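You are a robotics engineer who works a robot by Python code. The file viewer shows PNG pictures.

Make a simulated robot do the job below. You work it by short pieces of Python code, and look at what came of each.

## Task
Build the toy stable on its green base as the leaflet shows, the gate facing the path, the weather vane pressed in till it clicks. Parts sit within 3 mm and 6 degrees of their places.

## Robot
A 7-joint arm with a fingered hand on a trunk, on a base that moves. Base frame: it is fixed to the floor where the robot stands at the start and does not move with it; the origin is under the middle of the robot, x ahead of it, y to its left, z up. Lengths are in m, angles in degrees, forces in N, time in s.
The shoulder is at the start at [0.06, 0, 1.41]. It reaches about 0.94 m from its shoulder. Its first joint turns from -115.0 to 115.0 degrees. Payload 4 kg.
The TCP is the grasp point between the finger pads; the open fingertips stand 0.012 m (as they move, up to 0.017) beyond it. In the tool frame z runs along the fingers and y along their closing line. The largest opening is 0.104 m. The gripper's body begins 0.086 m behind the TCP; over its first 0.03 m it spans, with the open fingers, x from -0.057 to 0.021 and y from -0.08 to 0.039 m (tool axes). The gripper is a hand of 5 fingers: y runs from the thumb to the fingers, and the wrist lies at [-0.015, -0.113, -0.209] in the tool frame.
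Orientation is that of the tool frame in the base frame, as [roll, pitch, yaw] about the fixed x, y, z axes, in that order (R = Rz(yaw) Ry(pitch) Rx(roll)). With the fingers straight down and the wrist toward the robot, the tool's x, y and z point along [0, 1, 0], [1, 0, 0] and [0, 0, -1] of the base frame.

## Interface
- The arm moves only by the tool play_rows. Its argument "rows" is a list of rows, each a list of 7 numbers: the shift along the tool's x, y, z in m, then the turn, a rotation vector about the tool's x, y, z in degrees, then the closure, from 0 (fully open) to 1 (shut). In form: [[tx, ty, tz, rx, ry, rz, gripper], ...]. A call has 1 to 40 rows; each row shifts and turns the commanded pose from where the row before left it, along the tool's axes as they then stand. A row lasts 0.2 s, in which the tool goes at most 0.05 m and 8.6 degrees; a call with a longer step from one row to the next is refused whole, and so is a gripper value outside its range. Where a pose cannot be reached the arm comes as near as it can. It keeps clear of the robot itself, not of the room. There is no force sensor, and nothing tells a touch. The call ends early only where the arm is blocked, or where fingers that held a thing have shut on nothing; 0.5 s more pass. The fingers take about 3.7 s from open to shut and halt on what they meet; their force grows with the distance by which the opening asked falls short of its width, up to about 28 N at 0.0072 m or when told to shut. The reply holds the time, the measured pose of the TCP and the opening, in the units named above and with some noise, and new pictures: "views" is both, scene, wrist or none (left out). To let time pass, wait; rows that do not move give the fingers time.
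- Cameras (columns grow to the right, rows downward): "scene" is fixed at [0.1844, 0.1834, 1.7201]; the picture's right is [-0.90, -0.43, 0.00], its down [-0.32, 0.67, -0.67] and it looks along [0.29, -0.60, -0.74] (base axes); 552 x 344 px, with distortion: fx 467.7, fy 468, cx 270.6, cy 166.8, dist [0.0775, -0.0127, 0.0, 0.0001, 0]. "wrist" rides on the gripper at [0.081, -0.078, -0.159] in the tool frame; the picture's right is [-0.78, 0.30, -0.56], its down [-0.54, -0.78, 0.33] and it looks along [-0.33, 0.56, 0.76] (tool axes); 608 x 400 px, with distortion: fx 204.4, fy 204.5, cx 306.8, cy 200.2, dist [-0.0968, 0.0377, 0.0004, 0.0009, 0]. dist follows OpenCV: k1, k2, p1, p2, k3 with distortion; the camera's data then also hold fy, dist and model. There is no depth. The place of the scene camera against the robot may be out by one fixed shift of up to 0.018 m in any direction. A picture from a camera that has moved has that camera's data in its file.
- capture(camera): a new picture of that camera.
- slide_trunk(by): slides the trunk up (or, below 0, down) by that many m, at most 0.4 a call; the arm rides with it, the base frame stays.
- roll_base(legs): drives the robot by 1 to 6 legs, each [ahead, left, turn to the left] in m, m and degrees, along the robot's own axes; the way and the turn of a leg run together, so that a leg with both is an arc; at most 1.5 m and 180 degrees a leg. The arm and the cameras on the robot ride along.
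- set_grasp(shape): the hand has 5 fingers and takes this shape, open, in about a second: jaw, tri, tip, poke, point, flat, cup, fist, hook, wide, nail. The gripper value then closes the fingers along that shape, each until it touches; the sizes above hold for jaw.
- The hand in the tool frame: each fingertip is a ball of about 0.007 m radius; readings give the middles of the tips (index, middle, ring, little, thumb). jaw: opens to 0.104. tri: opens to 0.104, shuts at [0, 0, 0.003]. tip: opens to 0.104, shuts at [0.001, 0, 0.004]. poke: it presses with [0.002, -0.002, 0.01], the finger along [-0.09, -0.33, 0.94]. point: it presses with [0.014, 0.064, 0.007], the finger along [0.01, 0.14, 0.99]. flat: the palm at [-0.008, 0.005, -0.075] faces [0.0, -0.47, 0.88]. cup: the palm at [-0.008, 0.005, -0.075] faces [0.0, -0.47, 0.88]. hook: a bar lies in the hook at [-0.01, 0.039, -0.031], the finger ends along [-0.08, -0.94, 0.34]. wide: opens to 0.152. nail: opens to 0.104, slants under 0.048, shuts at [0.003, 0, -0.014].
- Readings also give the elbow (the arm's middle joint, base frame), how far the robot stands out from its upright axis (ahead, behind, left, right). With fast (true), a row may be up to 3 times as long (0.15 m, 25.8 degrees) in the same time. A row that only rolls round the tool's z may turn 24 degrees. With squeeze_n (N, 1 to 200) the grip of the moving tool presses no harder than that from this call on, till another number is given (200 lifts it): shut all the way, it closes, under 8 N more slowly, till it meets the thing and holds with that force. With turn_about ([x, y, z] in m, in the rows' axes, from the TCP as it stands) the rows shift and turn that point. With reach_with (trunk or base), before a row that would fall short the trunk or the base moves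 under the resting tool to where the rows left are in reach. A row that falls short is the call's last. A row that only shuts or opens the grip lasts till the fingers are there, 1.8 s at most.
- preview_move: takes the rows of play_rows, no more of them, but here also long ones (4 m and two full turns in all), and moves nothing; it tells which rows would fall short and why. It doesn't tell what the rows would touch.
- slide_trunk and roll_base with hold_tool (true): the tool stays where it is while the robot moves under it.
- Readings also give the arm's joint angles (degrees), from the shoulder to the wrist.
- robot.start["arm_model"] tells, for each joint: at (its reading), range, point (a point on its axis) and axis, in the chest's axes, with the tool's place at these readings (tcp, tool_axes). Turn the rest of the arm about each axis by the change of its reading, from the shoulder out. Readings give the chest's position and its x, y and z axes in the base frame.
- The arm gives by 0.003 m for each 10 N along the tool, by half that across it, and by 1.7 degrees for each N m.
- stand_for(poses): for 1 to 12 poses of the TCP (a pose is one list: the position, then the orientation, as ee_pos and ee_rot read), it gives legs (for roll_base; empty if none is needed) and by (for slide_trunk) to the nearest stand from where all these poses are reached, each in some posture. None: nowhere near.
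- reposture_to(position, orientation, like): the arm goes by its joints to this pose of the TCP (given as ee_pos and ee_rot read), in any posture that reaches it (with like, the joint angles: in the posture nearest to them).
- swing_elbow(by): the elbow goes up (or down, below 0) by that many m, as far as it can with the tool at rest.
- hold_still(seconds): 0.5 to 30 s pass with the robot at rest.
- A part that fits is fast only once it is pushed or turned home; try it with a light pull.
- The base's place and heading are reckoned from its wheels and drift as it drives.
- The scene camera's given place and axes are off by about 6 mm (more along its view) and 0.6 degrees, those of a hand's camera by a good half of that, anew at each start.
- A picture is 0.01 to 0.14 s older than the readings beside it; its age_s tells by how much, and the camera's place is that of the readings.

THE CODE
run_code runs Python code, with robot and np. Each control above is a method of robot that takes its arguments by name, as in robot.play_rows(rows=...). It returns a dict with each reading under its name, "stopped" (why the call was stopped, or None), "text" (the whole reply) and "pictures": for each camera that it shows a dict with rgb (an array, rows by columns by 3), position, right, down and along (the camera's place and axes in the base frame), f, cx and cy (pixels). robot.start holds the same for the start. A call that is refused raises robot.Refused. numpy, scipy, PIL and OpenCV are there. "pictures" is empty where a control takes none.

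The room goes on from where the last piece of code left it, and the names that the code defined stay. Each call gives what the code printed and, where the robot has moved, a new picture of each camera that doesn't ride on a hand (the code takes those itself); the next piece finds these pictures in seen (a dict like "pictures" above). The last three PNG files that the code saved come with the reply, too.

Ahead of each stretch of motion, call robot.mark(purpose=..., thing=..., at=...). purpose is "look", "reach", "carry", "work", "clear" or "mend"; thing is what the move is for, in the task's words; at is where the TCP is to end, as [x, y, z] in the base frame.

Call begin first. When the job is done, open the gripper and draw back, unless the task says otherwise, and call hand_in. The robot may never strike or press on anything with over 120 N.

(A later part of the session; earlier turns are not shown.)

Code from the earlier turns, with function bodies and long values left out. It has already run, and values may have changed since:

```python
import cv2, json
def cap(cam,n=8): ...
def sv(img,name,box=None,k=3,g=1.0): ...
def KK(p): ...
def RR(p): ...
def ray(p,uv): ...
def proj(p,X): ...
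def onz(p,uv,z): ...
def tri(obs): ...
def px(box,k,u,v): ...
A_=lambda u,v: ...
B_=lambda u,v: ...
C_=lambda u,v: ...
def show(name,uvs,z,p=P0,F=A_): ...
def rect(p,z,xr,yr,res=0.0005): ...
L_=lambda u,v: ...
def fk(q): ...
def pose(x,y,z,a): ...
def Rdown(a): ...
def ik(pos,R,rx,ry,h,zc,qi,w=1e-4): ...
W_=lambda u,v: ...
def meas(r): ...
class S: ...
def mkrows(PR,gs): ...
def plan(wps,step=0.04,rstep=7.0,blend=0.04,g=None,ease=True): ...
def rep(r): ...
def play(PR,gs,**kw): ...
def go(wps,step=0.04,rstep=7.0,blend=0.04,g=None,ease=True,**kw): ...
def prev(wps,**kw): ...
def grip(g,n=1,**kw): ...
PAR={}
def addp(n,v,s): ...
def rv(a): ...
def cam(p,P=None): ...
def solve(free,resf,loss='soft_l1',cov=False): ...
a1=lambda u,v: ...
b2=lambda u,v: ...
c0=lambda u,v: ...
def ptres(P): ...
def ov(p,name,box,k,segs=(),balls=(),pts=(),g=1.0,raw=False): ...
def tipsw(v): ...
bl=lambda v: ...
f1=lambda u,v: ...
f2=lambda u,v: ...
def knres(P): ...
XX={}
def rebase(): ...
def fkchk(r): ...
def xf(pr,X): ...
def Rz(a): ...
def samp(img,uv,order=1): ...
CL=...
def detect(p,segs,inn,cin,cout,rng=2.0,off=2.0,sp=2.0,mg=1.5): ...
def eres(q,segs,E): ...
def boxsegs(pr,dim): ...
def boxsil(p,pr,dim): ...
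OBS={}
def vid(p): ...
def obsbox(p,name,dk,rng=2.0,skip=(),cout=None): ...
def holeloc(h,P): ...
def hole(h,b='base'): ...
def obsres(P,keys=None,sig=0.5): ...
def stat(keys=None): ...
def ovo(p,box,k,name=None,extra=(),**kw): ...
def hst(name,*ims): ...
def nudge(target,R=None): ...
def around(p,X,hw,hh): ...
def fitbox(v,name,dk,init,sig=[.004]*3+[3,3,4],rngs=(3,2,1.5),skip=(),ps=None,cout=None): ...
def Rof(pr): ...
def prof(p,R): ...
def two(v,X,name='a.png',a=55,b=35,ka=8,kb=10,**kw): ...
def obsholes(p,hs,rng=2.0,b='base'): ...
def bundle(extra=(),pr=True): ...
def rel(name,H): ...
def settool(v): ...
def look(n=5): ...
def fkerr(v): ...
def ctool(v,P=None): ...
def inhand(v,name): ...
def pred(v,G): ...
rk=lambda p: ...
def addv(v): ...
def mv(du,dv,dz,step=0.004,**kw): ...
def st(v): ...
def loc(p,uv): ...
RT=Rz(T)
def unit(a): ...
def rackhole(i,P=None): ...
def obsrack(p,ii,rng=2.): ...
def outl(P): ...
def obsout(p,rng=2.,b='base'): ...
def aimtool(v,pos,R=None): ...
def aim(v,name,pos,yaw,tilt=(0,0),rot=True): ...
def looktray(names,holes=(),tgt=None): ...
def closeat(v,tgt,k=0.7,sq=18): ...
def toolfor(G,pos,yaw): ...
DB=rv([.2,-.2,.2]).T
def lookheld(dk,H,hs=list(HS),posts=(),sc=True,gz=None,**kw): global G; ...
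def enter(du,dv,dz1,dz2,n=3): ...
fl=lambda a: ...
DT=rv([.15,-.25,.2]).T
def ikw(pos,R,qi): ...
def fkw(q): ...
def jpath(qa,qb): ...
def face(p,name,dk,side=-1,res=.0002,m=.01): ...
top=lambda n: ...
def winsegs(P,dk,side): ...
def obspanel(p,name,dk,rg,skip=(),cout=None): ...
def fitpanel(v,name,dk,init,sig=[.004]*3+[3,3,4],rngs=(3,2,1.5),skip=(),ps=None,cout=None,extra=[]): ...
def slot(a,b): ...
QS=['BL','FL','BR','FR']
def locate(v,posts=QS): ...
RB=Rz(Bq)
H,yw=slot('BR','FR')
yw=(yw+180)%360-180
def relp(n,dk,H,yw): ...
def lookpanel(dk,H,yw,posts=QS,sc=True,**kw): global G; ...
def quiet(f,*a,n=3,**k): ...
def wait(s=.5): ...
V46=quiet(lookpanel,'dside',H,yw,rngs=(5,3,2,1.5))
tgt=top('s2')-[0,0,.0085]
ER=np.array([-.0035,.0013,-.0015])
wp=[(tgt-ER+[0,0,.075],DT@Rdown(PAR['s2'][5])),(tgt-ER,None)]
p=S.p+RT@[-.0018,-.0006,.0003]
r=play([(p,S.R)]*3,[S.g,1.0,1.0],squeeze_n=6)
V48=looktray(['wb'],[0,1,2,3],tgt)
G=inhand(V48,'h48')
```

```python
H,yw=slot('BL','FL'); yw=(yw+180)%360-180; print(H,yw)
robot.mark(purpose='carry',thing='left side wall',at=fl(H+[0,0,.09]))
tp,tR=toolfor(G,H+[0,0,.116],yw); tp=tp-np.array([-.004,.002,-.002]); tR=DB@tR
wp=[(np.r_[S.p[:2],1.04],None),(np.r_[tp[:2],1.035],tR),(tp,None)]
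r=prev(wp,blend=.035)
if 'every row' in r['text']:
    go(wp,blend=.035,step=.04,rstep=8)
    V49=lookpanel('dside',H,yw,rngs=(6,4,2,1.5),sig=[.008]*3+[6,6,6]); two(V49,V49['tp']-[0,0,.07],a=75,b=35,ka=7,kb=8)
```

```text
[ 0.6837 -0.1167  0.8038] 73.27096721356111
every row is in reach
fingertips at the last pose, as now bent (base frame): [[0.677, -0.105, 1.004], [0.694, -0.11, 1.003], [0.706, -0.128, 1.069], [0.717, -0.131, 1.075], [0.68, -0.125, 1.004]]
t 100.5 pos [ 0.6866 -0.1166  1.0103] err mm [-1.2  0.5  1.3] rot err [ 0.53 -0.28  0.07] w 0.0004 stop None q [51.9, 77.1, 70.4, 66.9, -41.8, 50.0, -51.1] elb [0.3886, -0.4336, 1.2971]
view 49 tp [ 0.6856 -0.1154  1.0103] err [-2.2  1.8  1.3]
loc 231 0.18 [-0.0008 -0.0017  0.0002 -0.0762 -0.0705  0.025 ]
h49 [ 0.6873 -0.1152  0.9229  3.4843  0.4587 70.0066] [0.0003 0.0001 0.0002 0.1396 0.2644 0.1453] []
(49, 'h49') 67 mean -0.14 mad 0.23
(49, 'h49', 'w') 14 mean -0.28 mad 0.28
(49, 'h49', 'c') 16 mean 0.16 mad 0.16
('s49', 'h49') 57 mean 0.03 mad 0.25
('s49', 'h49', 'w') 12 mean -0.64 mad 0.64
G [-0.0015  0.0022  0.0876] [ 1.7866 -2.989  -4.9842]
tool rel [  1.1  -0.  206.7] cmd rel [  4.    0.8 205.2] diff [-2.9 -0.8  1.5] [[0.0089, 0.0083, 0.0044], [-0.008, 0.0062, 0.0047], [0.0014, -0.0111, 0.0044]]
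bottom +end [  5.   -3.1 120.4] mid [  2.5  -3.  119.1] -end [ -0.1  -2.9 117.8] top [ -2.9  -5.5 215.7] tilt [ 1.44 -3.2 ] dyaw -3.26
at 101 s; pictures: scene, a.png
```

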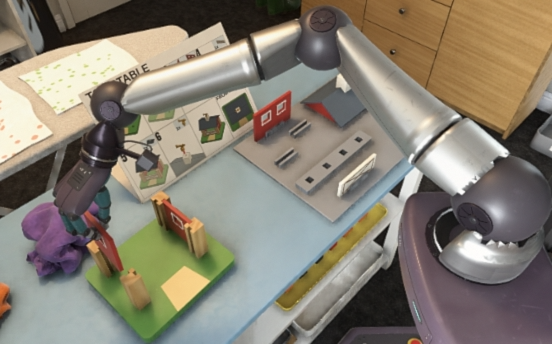

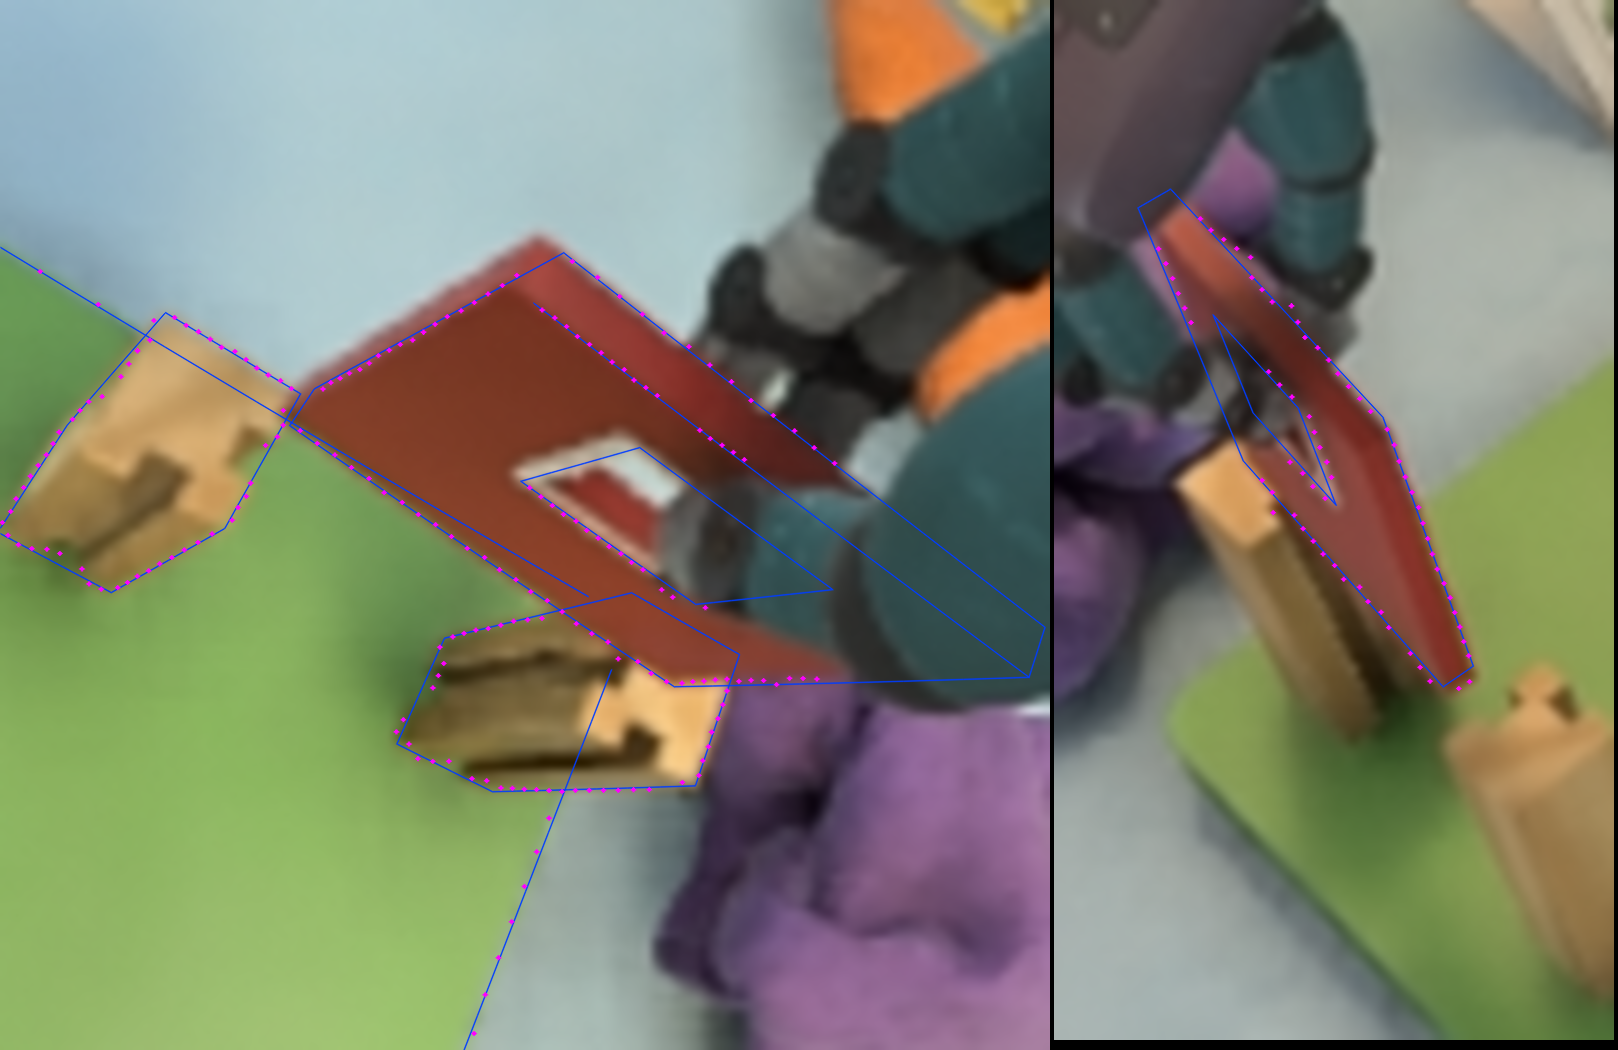

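```python
CL['red']=lambda c:((c[...,0]>c[...,1]*1.75)&(c[...,0]>c[...,2]*1.75))|((c[...,0]>c[...,1]*1.4)&(c[...,0]>c[...,2]*1.42)&(c[...,1]<c[...,2]*1.22))
CL['!red']=lambda c:~CL['red'](c)
PAR['h49'][:3]+=Rz(yw)@[0,.003,0]
fitpanel(V49,'h49','dside',PAR['h49'].copy(),rngs=(4,3,2,1.5)); G=inhand(V49,'h49'); print(G); relp('h49','dside',H,yw)
two(V49,V49['tp']-[0,0,.07],a=75,b=35,ka=7,kb=8)
```

```text
h49 [ 0.6851 -0.1144  0.9228  3.2139 -0.3281 69.2165] [0.0002 0.0001 0.0002 0.1105 0.1834 0.1224] []
(49, 'h49') 74 mean 0.08 mad 0.13
(49, 'h49', 'w') 24 mean -0.16 mad 0.24
(49, 'h49', 'c') 19 mean -0.00 mad 0.09
('s49', 'h49') 66 mean -0.02 mad 0.18
('s49', 'h49', 'w') 13 mean -0.41 mad 0.45
(array([0.0008, 0.0024, 0.0877]), array([[-0.101 ,  0.9948, -0.0144],
       [ 0.9936,  0.1001, -0.0524],
       [-0.0507, -0.0196, -0.9985]]))
bottom +end [  5.9  -0.8 119.7] mid [  2.7  -0.7 119. ] -end [ -0.5  -0.6 118.3] top [ -2.7  -1.8 215.6] tilt [ 0.61 -3.17] dyaw -4.05
at 101 s; pictures: a.png
```

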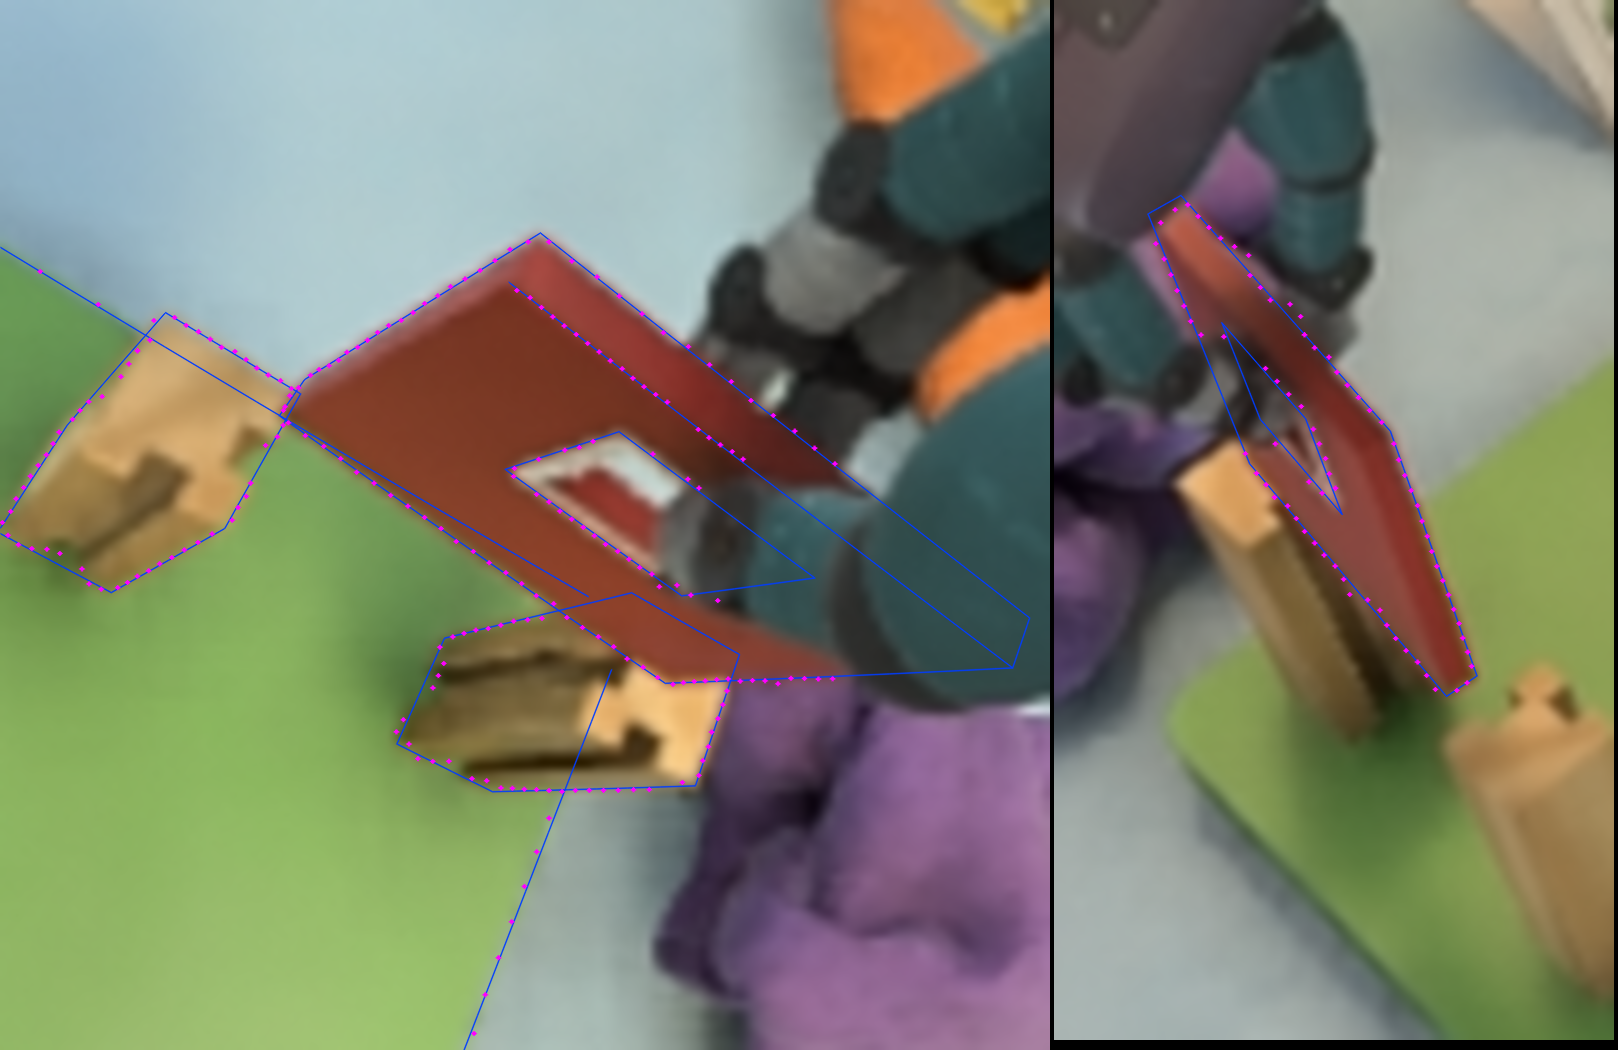

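```python
go([aim(V49,'h49',H+[0,0,.108],yw)],step=.005,rstep=3,ease=False)
V50=quiet(lookpanel,'dside',H,yw,rngs=(4,3,2,1.5),n=10)
```

```text
t 102.1 pos [ 0.6848 -0.1128  0.9978] err mm [-1.8  1.7 -0.2] rot err [ 0.23 -0.26  0.  ] w 0.0004 stop None q [49.3, 77.4, 69.1, 64.8, -42.8, 52.9, -53.5] elb [0.393, -0.4196, 1.2994]
view 50 tp [ 0.6839 -0.1118  0.9976] err [-2.8  2.7 -0.4]
loc 233 0.19 [-0.0023 -0.0015  0.0008 -0.0239 -0.0677  0.0032]
h50 [ 0.6817 -0.1157  0.9106 -0.1279 -0.0028 73.0393] [0.0002 0.0001 0.0003 0.1114 0.1989 0.1278] []
(50, 'h50') 73 mean 0.02 mad 0.14
(50, 'h50', 'w') 22 mean -0.12 mad 0.19
(50, 'h50', 'c') 10 mean 0.09 mad 0.11
('s50', 'h50') 59 mean 0.03 mad 0.14
G [0.0008 0.0025 0.0878] [ 1.0171 -2.9833 -5.8026]
tool rel [ -3.    2.7 194.6] cmd rel [  2.2   2.9 194.2] diff [-5.2 -0.3  0.4] [[0.0089, 0.0084, 0.0043], [-0.008, 0.0062, 0.0047], [0.0014, -0.0111, 0.0044]]
bottom +end [  0.6   2.2 106.8] mid [  0.4   2.2 106.8] -end [  0.2   2.2 106.8] top [  0.6   2.3 203.6] tilt [-0.04  0.12] dyaw -0.23
at 102 s; pictures: scene
```

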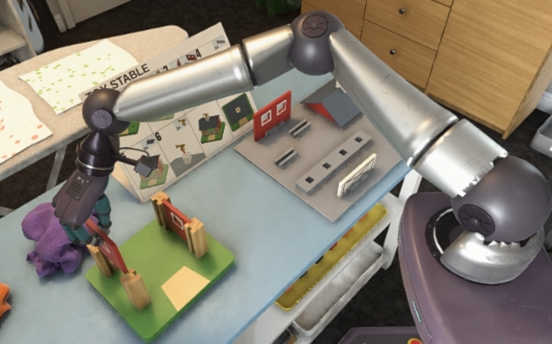

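```python
mv(1.5,-0.3,-2.5)
V51=quiet(lookpanel,'dside',H,yw)
```

```text
t 102.7 pos [ 0.6837 -0.1121  0.9944] err mm [-4.3  3.2 -1.1] rot err [ 0.35 -0.18  0.  ] w 0.0004 stop None q [49.2, 77.7, 68.9, 64.6, -42.8, 52.7, -53.7] elb [0.3933, -0.4194, 1.2951]
G [0.0006 0.0021 0.0875] [ 0.8239 -2.8592 -6.7686]
tool rel [ -2.2   2.9 191.3] cmd rel [  3.7   2.6 191.7] diff [-6.   0.3 -0.4] [[0.0089, 0.0084, 0.0043], [-0.008, 0.0062, 0.0047], [0.0014, -0.0111, 0.0044]]
bottom +end [  1.2   1.3 103.7] mid [  0.2   1.3 103.8] -end [ -0.8   1.3 104. ] top [  0.7   1.7 200.6] tilt [-0.21  0.28] dyaw -1.25
at 103 s; pictures: scene
```

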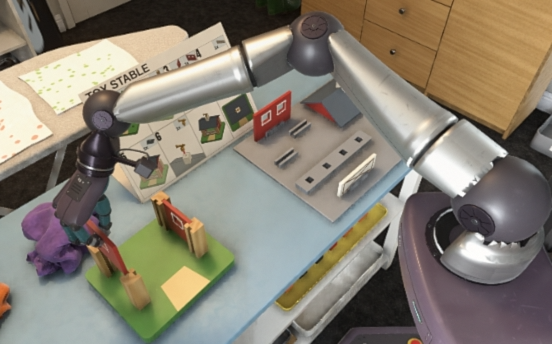

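```python
p1=S.p+RB@[.0011,-.0001,-.0005]; R1_=Rz(1.2)@S.R
play([(p1+[0,0,-.0025*i],R1_) for i in range(4)],[1.0]*4)
V52=quiet(lookpanel,'dside',H,yw,cout='!rw'); two(V52,V52['tp']-[0,0,.07],a=75,b=35,ka=6,kb=7)
```

```text
t 103.8 pos [ 0.686  -0.1127  0.9872] err mm [-3.   3.  -0.3] rot err [ 0.37 -0.08 -0.1 ] w 0.0004 stop None q [48.7, 78.9, 68.9, 63.3, -42.7, 53.4, -55.7] elb [0.3948, -0.417, 1.2881]
G [-0.0003  0.0014  0.0875] [ 0.1157 -2.231  -6.942 ]
tool rel [ -1.5   3.4 183.1] cmd rel [  4.8   2.5 183.7] diff [-6.3  0.8 -0.6] [[0.0089, 0.0084, 0.0043], [-0.008, 0.0062, 0.0047], [0.0014, -0.0111, 0.0044]]
bottom +end [ 0.1 -0.5 94.9] mid [ 0.  -0.5 95.6] -end [-0.  -0.5 96.4] top [  1.5   1.1 192.4] tilt [-0.94  0.9 ] dyaw -0.06
at 104 s; pictures: scene, a.png
```

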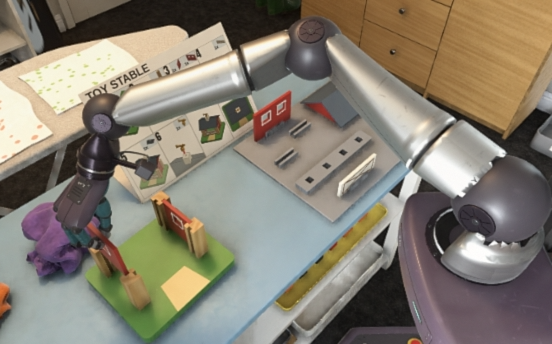

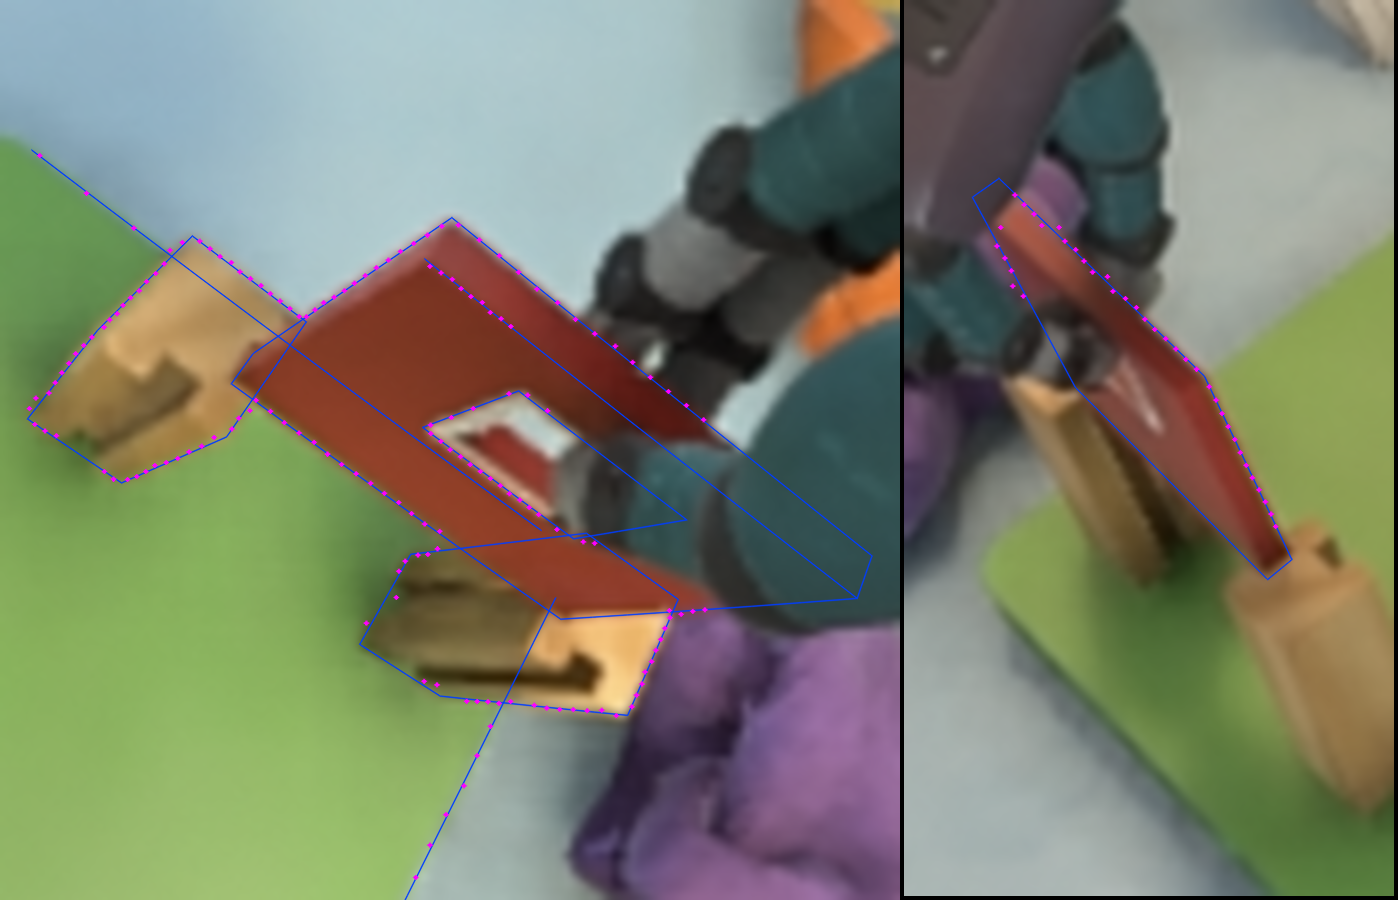

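```python
mv(1.0,-1.0,-48,step=.008)
V53=quiet(lookpanel,'dside',H,yw,cout='!rw')
```

```text
t 105.7 pos [ 0.6867 -0.1125  0.939 ] err mm [-3.   4.4 -0.5] rot err [ 0.37 -0.08 -0.1 ] w 0.0004 stop None q [48.1, 83.6, 67.5, 62.1, -44.7, 50.5, -57.6] elb [0.4022, -0.4138, 1.2599]
G [0.0006 0.0018 0.0881] [ 0.8469 -2.3203 -6.9359]
tool rel [ -0.2   2.6 135.1] cmd rel [  5.8   1.5 135.7] diff [-6.   1.1 -0.6] [[0.0089, 0.0084, 0.0043], [-0.008, 0.0062, 0.0047], [0.0014, -0.0111, 0.0044]]
bottom +end [-0.2 -0.8 46.9] mid [-0.3 -0.8 47.1] -end [-0.4 -0.8 47.2] top [  1.   -0.5 143.8] tilt [-0.16  0.75] dyaw -0.08
at 106 s; pictures: scene
```

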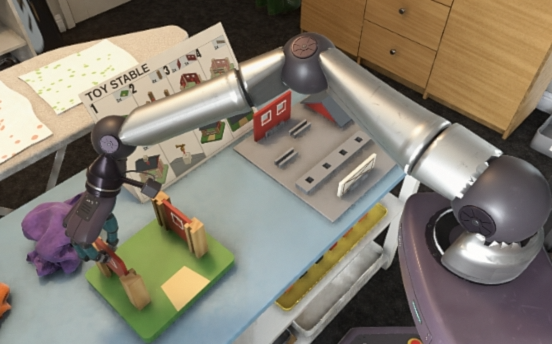

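```python
go([(S.p+RB@[-.0005,-.0009,-.0455],None)],step=.008)
V54=quiet(lookpanel,'dside',H,yw,cout='!rw')
```

```text
t 107.5 pos [ 0.6869 -0.1121  0.8936] err mm [-2.1  5.5 -0.4] rot err [ 0.37 -0.08 -0.1 ] w 0.0004 stop None q [46.8, 88.0, 65.5, 59.7, -45.0, 47.8, -60.2] elb [0.406, -0.4101, 1.2309]
G [0.0057 0.0014 0.0862] [-3.8738 -1.7645 -9.1258]
tool rel [-0.1  3.  89. ] cmd rel [ 5.3  0.6 90.2] diff [-5.4  2.4 -1.2] [[0.0089, 0.0084, 0.0043], [-0.008, 0.0062, 0.0047], [0.0014, -0.0111, 0.0044]]
bottom +end [ 0.9  4.  -1.1] mid [-0.8  4.2  2.8] -end [-2.5  4.4  6.8] top [ 1.1 12.6 99.2] tilt [-4.99  1.09] dyaw -2.21
at 108 s; pictures: scene
```

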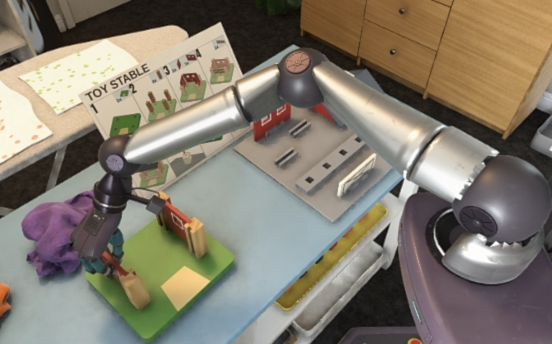

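```python
for k in [k for k in OBS if k[1]=='h54']: del OBS[k]
addp('wL',[*(H+[0,0,.003]),0,0,yw],[.001]*3+[1,1,1])
two(V54,V54['tp']-[0,0,.03],a=75,b=35,ka=7,kb=8,extra=boxsegs(PAR['wL'],PAR['dside']))
```

```text
at 108 s; pictures: a.png
```

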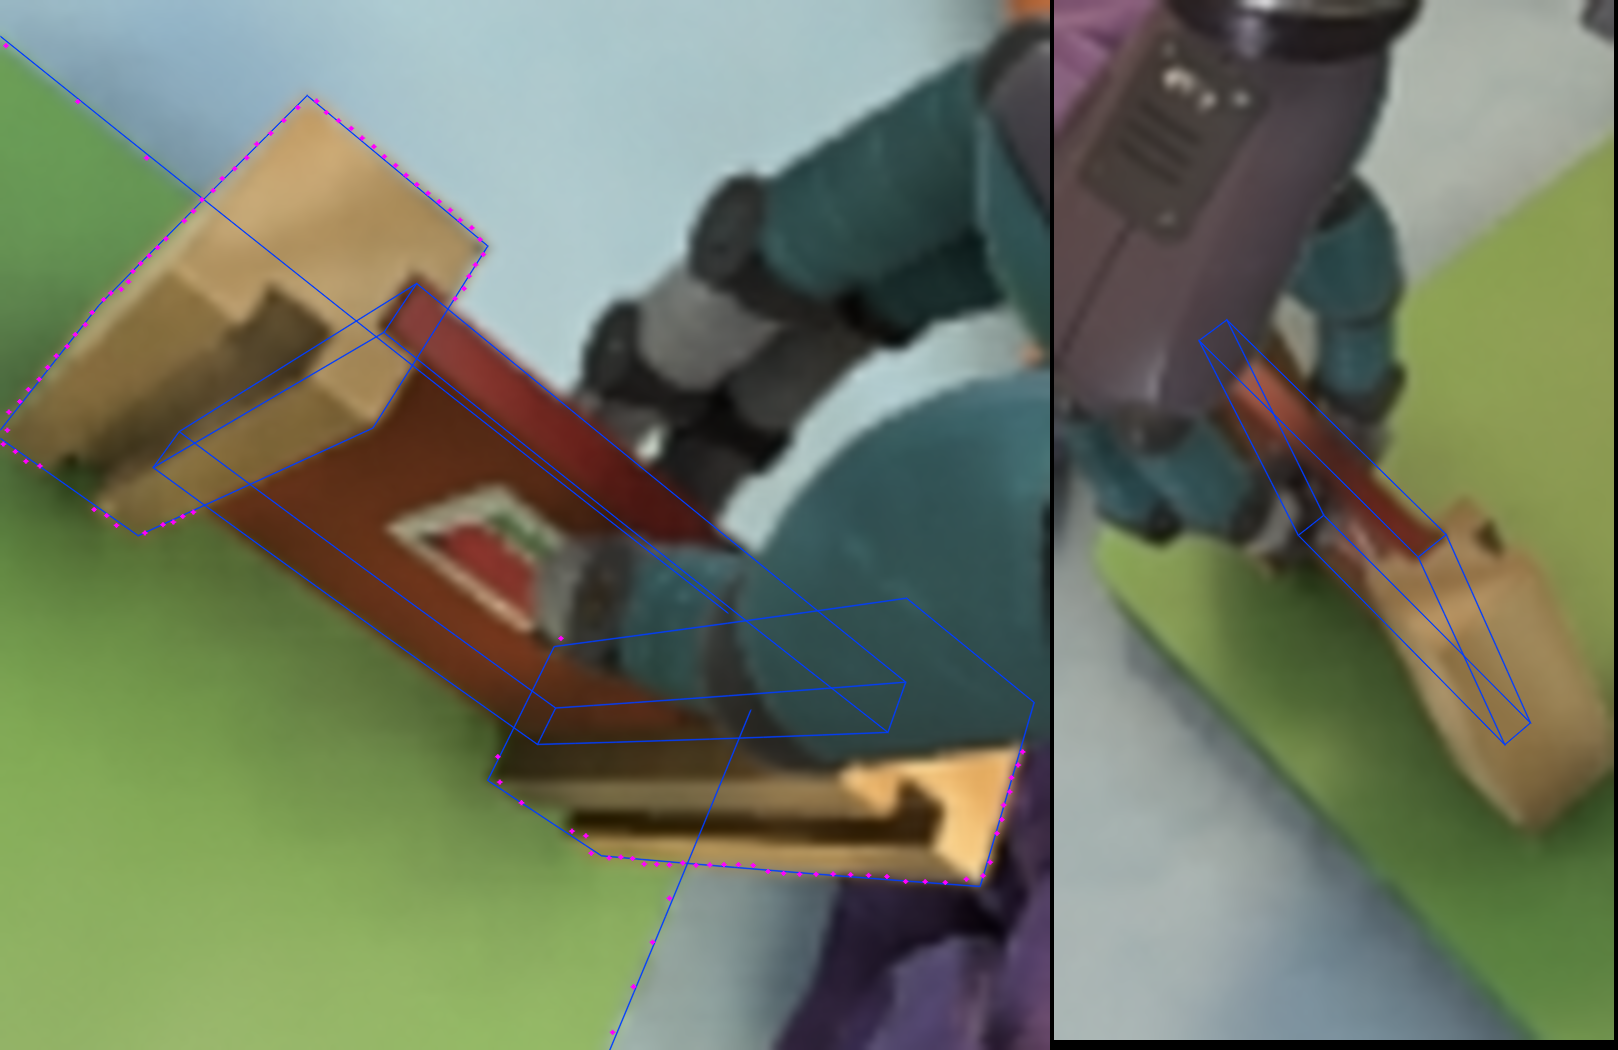

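```python
robot.mark(purpose='clear',thing='left side wall',at=fl(H+[0,0,.14]))
grip(.72)
tgt=top('wb')-[0,0,.0090]; print(tgt,PAR['wb'])
robot.mark(purpose='reach',thing='back wall',at=fl(tgt))
ER=np.array([-.001,.0015,-.0025])
wp=[(S.p+[0,0,.075],None),(tgt-ER+[0,0,.075],DT@Rdown(PAR['wb'][5])),(tgt-ER,None)]
r=prev(wp,blend=.03)
if 'every row' in r['text']:
    go(wp,blend=0.03,step=.045,rstep=8)
    V55=looktray(['wb'],[0,1,2,3],tgt)
    two(V55,V55['tp']-[0,0,.02],a=90,ka=5,kb=8); sv(V55['scene'],'b.png',(70,170,250,344),5)
```

```text
t 109.1 pos [ 0.6867 -0.1123  0.8916] err mm [-2.3  5.3 -2.4] rot err [ 0.37 -0.08 -0.1 ] w 0.0287 stop None q [46.9, 88.0, 65.5, 59.7, -45.0, 47.8, -60.3] elb [0.406, -0.4101, 1.2309]
[ 0.6117 -0.6971  0.8796] [  0.6116  -0.697    0.7918   0.0311   0.0685 -19.3553]
every row is in reach
fingertips at the last pose, as now bent (base frame): [[0.634, -0.694, 0.875], [0.629, -0.711, 0.875], [0.597, -0.717, 0.935], [0.591, -0.727, 0.941], [0.589, -0.688, 0.876]]
t 113.3 pos [ 0.6091 -0.6979  0.8797] err mm [-3.6  0.7 -2.4] rot err [ 0.12 -0.03  0.15] w 0.0287 stop None q [87.4, 72.5, 31.2, 69.9, -39.4, 11.0, -2.6] elb [0.241, -0.5817, 1.3261]
view 55 tp [ 0.6084 -0.6965  0.8801] err [-4.3  2.  -2. ]
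(55, 'wb') 36 mean 0.08 mad 0.25
(55, 'rack') 0 
tool [ 0.6087 -0.696   0.8801] rot [-0.0462  0.0009 -0.542 ]
tool-target (u,v,z) mm [-3.2  0.1  0.5]
at 113 s; pictures: scene, a.png, b.png
```

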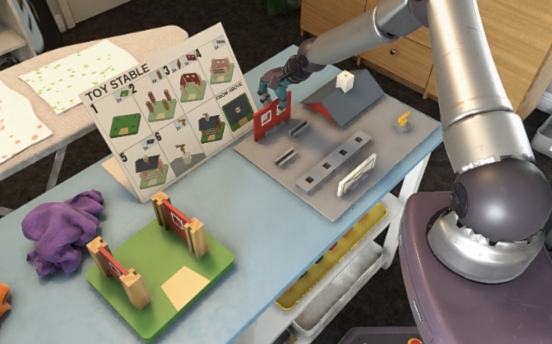

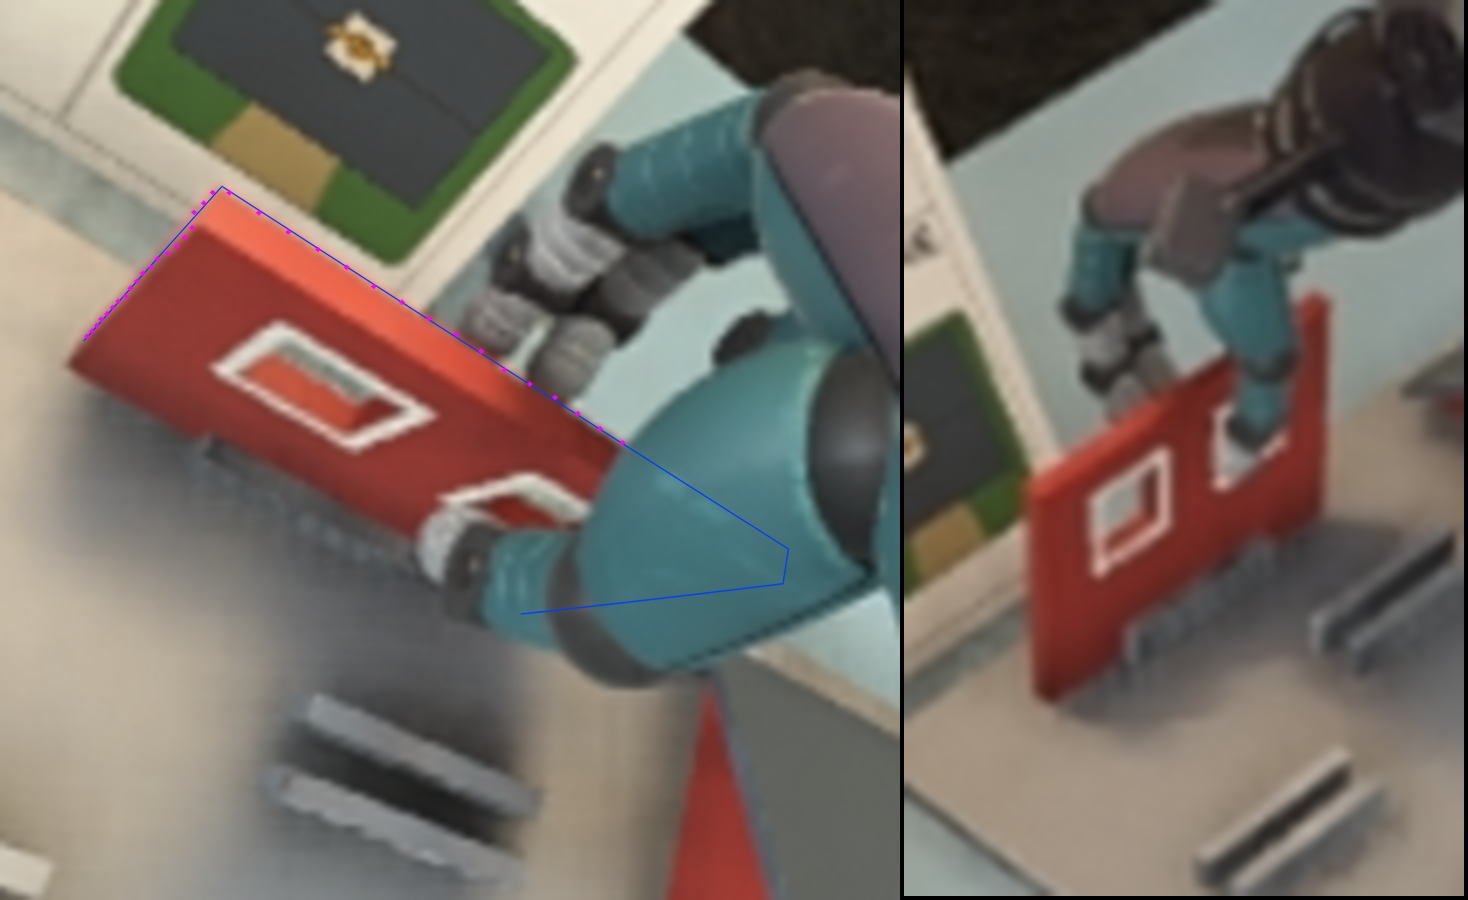

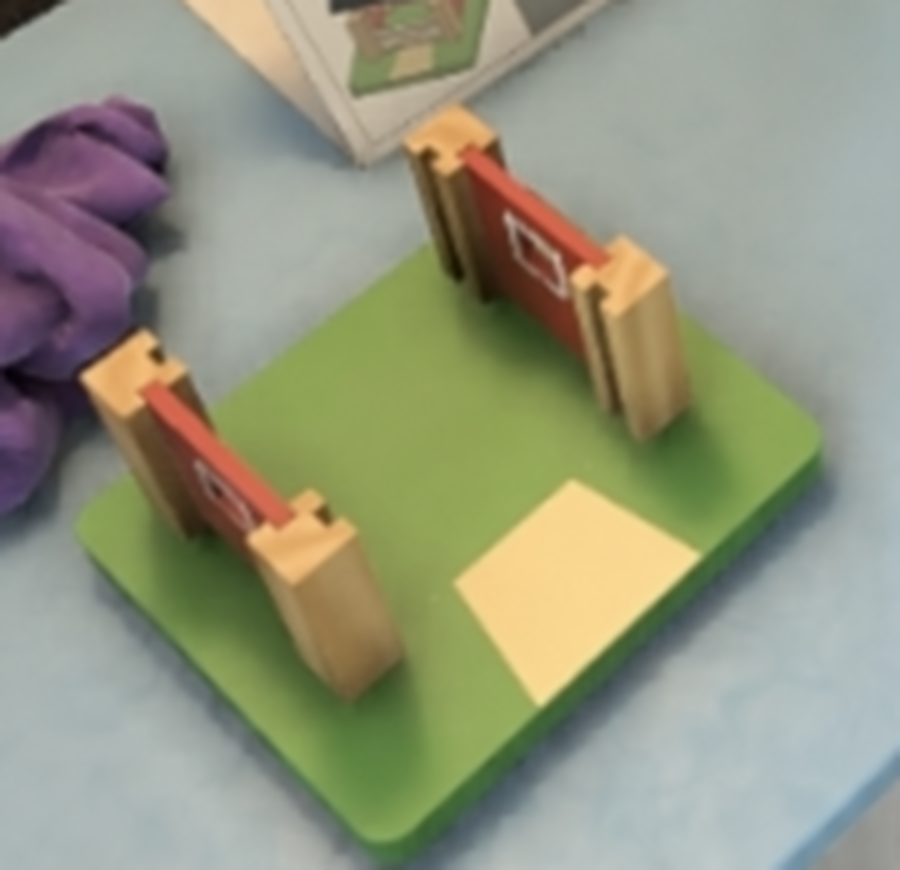

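```python
p=S.p+RT@[.003,0,-.0005]; r=play([(p,S.R)]*3,[S.g,1.0,1.0],squeeze_n=6); print(r['fingertips'])
V56=look(); PAR['v56'][:3]=(np.array(r['ee_pos'])-V56['tp'])/2
fitpanel(V56,'h56','dback',PAR['wb'],sig=[.002,.002,.001,1,3,3],skip=(0,2,4,6),extra=['v56']); G=inhand(V56,'h56'); print(G)
two(V56,V56['tp']-[0,0,.02],a=90,ka=5,kb=8)
def leaf(v,res=.0003,ur=(0,.46),vr=(0,.32)):
    o=XX['leafBL']; ex=Rz(-19)@[0,-1,0]; d=XX['leafTR']-o; ey=unit(d-ex*(d@ex)); B,A=np.meshgrid(np.arange(vr[1],vr[0],-res),np.arange(ur[0],ur[1],res),indexing='ij')
    uv=proj(cam(v),o+A.reshape(-1,1)*ex+B.reshape(-1,1)*ey).astype(np.float32)
    return cv2.remap(v['rgb'].astype(np.float32),uv[:,0].reshape(A.shape),uv[:,1].reshape(A.shape),cv2.INTER_CUBIC).clip(0,255).astype(np.uint8)
hst('b.png',leaf(V55))
```

```text
t 115.4 pos [ 0.6121 -0.6962  0.8789] err mm [-3.4  3.3 -2.7] rot err [ 0.09 -0.12  0.16] w 0.0019 stop None q [86.8, 72.7, 31.1, 69.3, -39.3, 11.3, -2.4] elb [0.2455, -0.5773, 1.3236]
[[0.0093, 0.0051, 0.0037], [-0.0088, 0.0067, 0.0039], [-0.0255, -0.007, -0.0619], [-0.0362, -0.0065, -0.0686], [-0.0004, -0.0114, 0.0039]]
view 56 tp [ 0.6117 -0.6974  0.8785] err [-3.8  2.2 -3.1]
h56 [  0.6121  -0.6974   0.7911  -0.2291  -1.1823 -17.4932] [0.0004 0.0007 0.0006 0.2301 0.1992 0.1523] [array([ 0.0015,  0.0011,  0.0007,  0.0205, -0.008 , -0.0255])]
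(56, 'h56') 39 mean -0.08 mad 0.19
(56, 'h56', 'w') 53 mean -0.19 mad 0.22
(56, 'h56', 'c') 23 mean -0.18 mad 0.18
('s56', 'h56') 38 mean -0.02 mad 0.12
('s56', 'h56', 'w') 27 mean -0.28 mad 0.28
(array([-0.0013, -0.0005,  0.0881]), array([[ 0.0344,  0.9994, -0.005 ],
       [ 0.9992, -0.0345, -0.0224],
       [-0.0225, -0.0043, -0.9997]]))
at 115 s; pictures: scene, a.png, b.png
```

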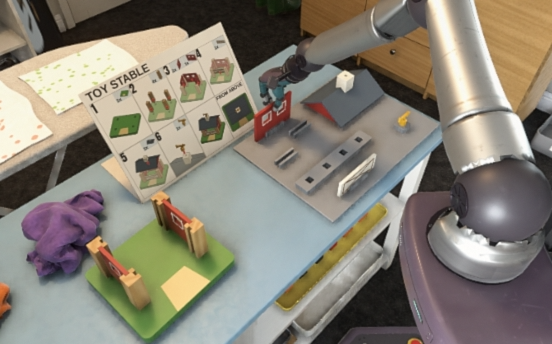

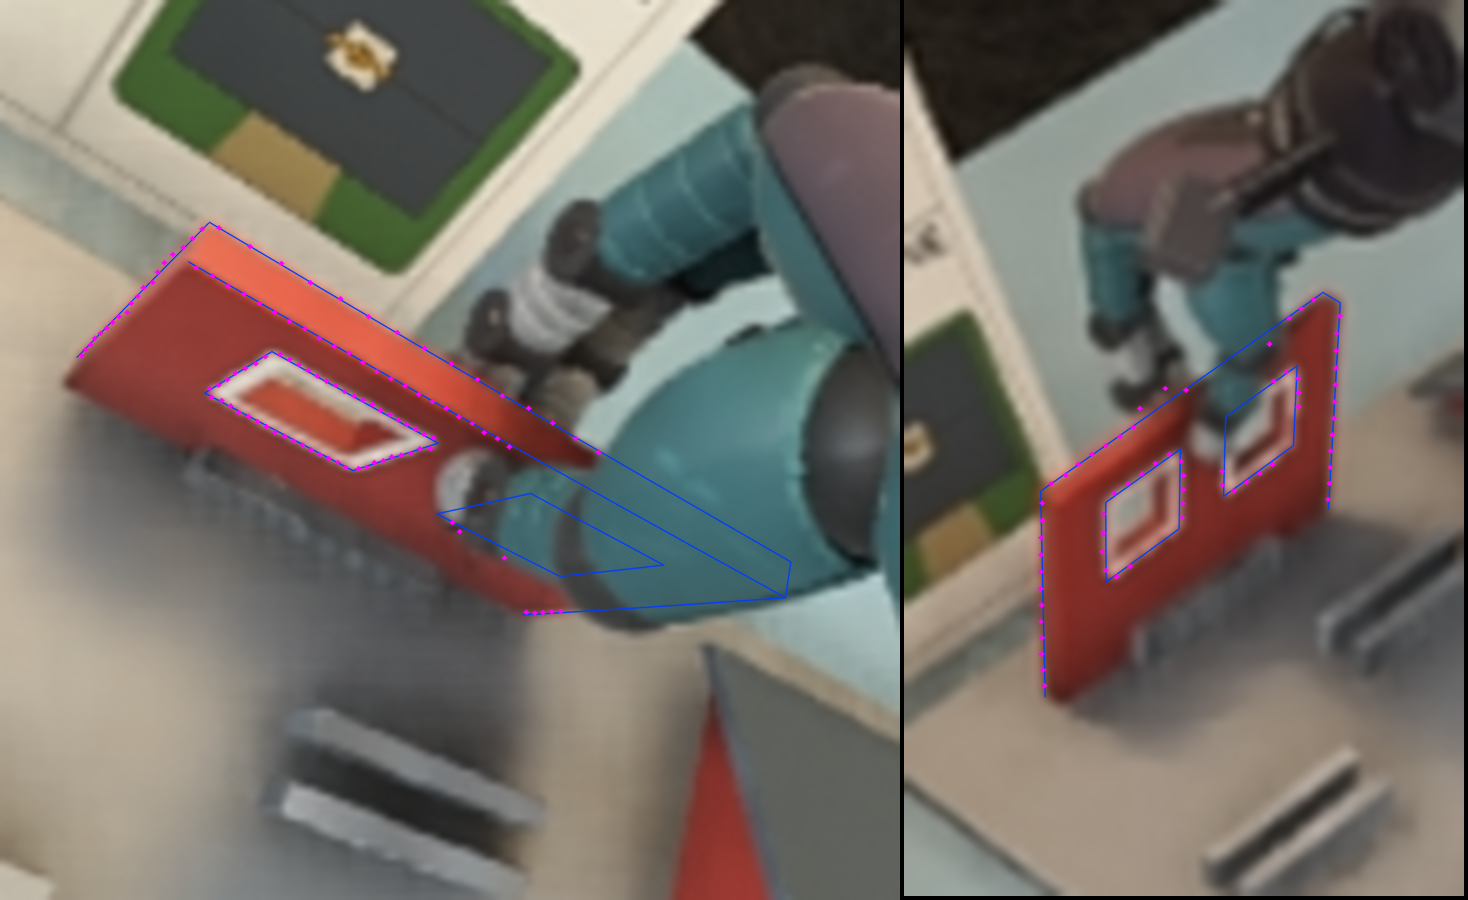

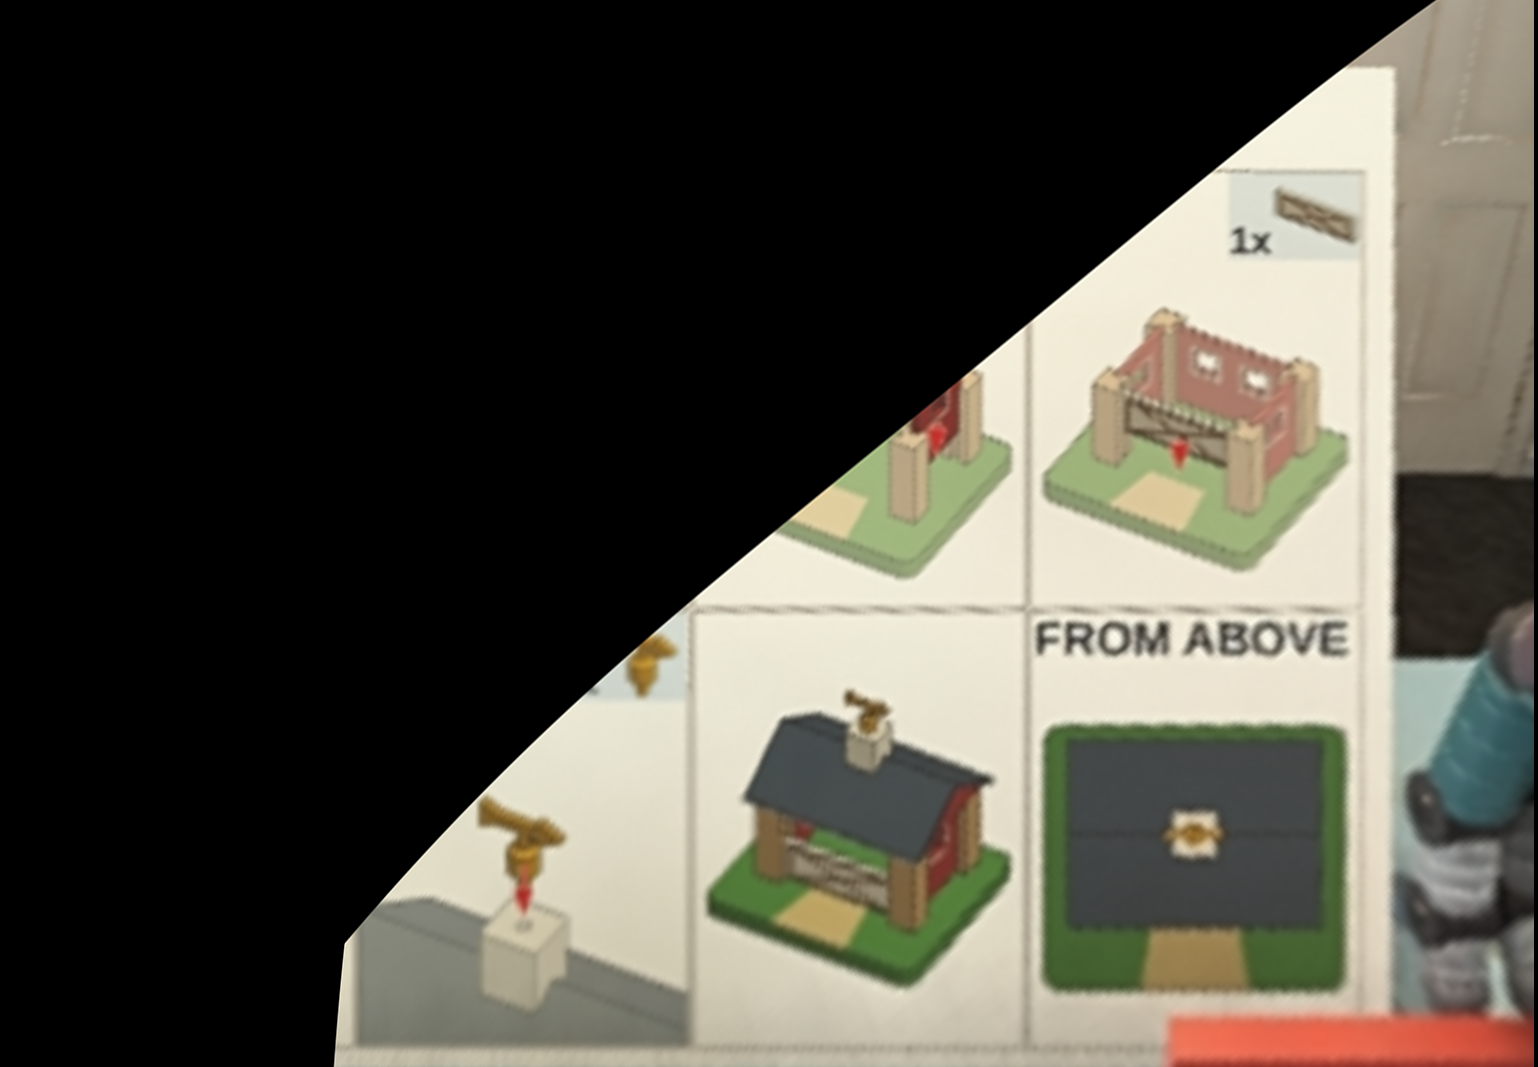

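```python
def chkposts(ps):
    for q in QS:
        quiet(fitbox,None,'t'+q,'dpost',PAR['q'+q],sig=[.001,.001,.0002,.2,.2,2],cout='clear',rngs=(2,1.5),ps=ps,n=1); rel('t'+q,hole(q))
    for k in [k for k in OBS if k[1][0]=='t']: del OBS[k]
chkposts([V55['scene'],V56['scene']])
H,yw=slot('BR','BL'); yw=(yw+180)%360-180; print(H,yw)
robot.mark(purpose='carry',thing='back wall',at=fl(H+[0,0,.09]))
tp,tR=toolfor(G,H+[0,0,.117],yw); tp=tp-np.array([-.004,.002,-.001]); tR=DB@tR
wp=[(np.r_[S.p[:2],1.0],None),(np.r_[(S.p[:2]+tp[:2])/2,1.04],tR),(np.r_[tp[:2],1.035],tR),(tp,None)]
r=prev(wp,blend=.05)
if 'every row' in r['text']:
    go(wp,blend=.05,step=.04,rstep=8)
    V57=lookpanel('dback',H,yw,rngs=(6,4,2,1.5),sig=[.008]*3+[6,6,6]); two(V57,V57['tp']-[0,0,.07],a=90,b=45,ka=5,kb=7)
```

```text
('s56', 'tBL') 33 mean 0.02 mad 0.13
rel mm (u,v,z) [0.7 0.5 0.6] tilt [ 0.1  -0.03] dyaw 1.12
('s56', 'tFL') 40 mean 0.02 mad 0.14
rel mm (u,v,z) [0.3 0.5 0.4] tilt [0.04 0.02] dyaw 1.21
('s56', 'tBR') 32 mean 0.02 mad 0.12
rel mm (u,v,z) [ 0.3 -0.7  0.5] tilt [-0.09  0.04] dyaw 0.44
('s56', 'tFR') 36 mean 0.02 mad 0.13
rel mm (u,v,z) [ 0.5 -0.7  0.3] tilt [-0.04 -0.02] dyaw 1.07
[ 0.7137 -0.2092  0.8038] -16.58576778077955
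every row is in reach
fingertips at the last pose, as now bent (base frame): [[0.726, -0.202, 1.004], [0.721, -0.219, 1.004], [0.704, -0.23, 1.071], [0.701, -0.24, 1.077], [0.706, -0.204, 1.006]]
t 119.5 pos [ 0.7213 -0.2095  1.0078] err mm [ 0.8  0.8 -2. ] rot err [ 0.42 -0.15  0.06] w 0.0013 stop None q [12.7, 49.3, -4.6, 80.8, -38.8, 22.8, 63.2] elb [0.3353, -0.2234, 1.4472]
view 57 tp [ 0.7204 -0.2108  1.0081] err [-0.1 -0.5 -1.8]
loc 225 0.15 [-0.0005  0.0007 -0.0012  0.0229 -0.0246 -0.0836]
h57 [  0.716   -0.2097   0.9196   0.3962   0.7532 -15.2871] [0.0001 0.0002 0.0003 0.1551 0.0951 0.1098] []
(57, 'h57') 63 mean -0.05 mad 0.13
(57, 'h57', 'w') 49 mean -0.14 mad 0.24
(57, 'h57', 'c') 21 mean -0.15 mad 0.15
('s57', 'h57') 75 mean 0.02 mad 0.10
('s57', 'h57', 'w') 57 mean -0.10 mad 0.12
G [-0.0007 -0.0017  0.0873] [ 0.2634 -0.5758  3.6676]
tool rel [  6.2   0.9 203.1] cmd rel [  6.9   0.8 206.1] diff [-0.7  0.  -3. ] [[0.0101, 0.0058, 0.0043], [-0.0086, 0.0078, 0.0034], [0.001, -0.0118, 0.0036]]
bottom +end [  0.8   0.1 116.1] mid [  2.4   0.1 115.8] -end [  4.    0.2 115.6] top [  3.8  -0.1 212.6] tilt [0.16 0.83] dyaw 1.3
at 120 s; pictures: scene, a.png
```

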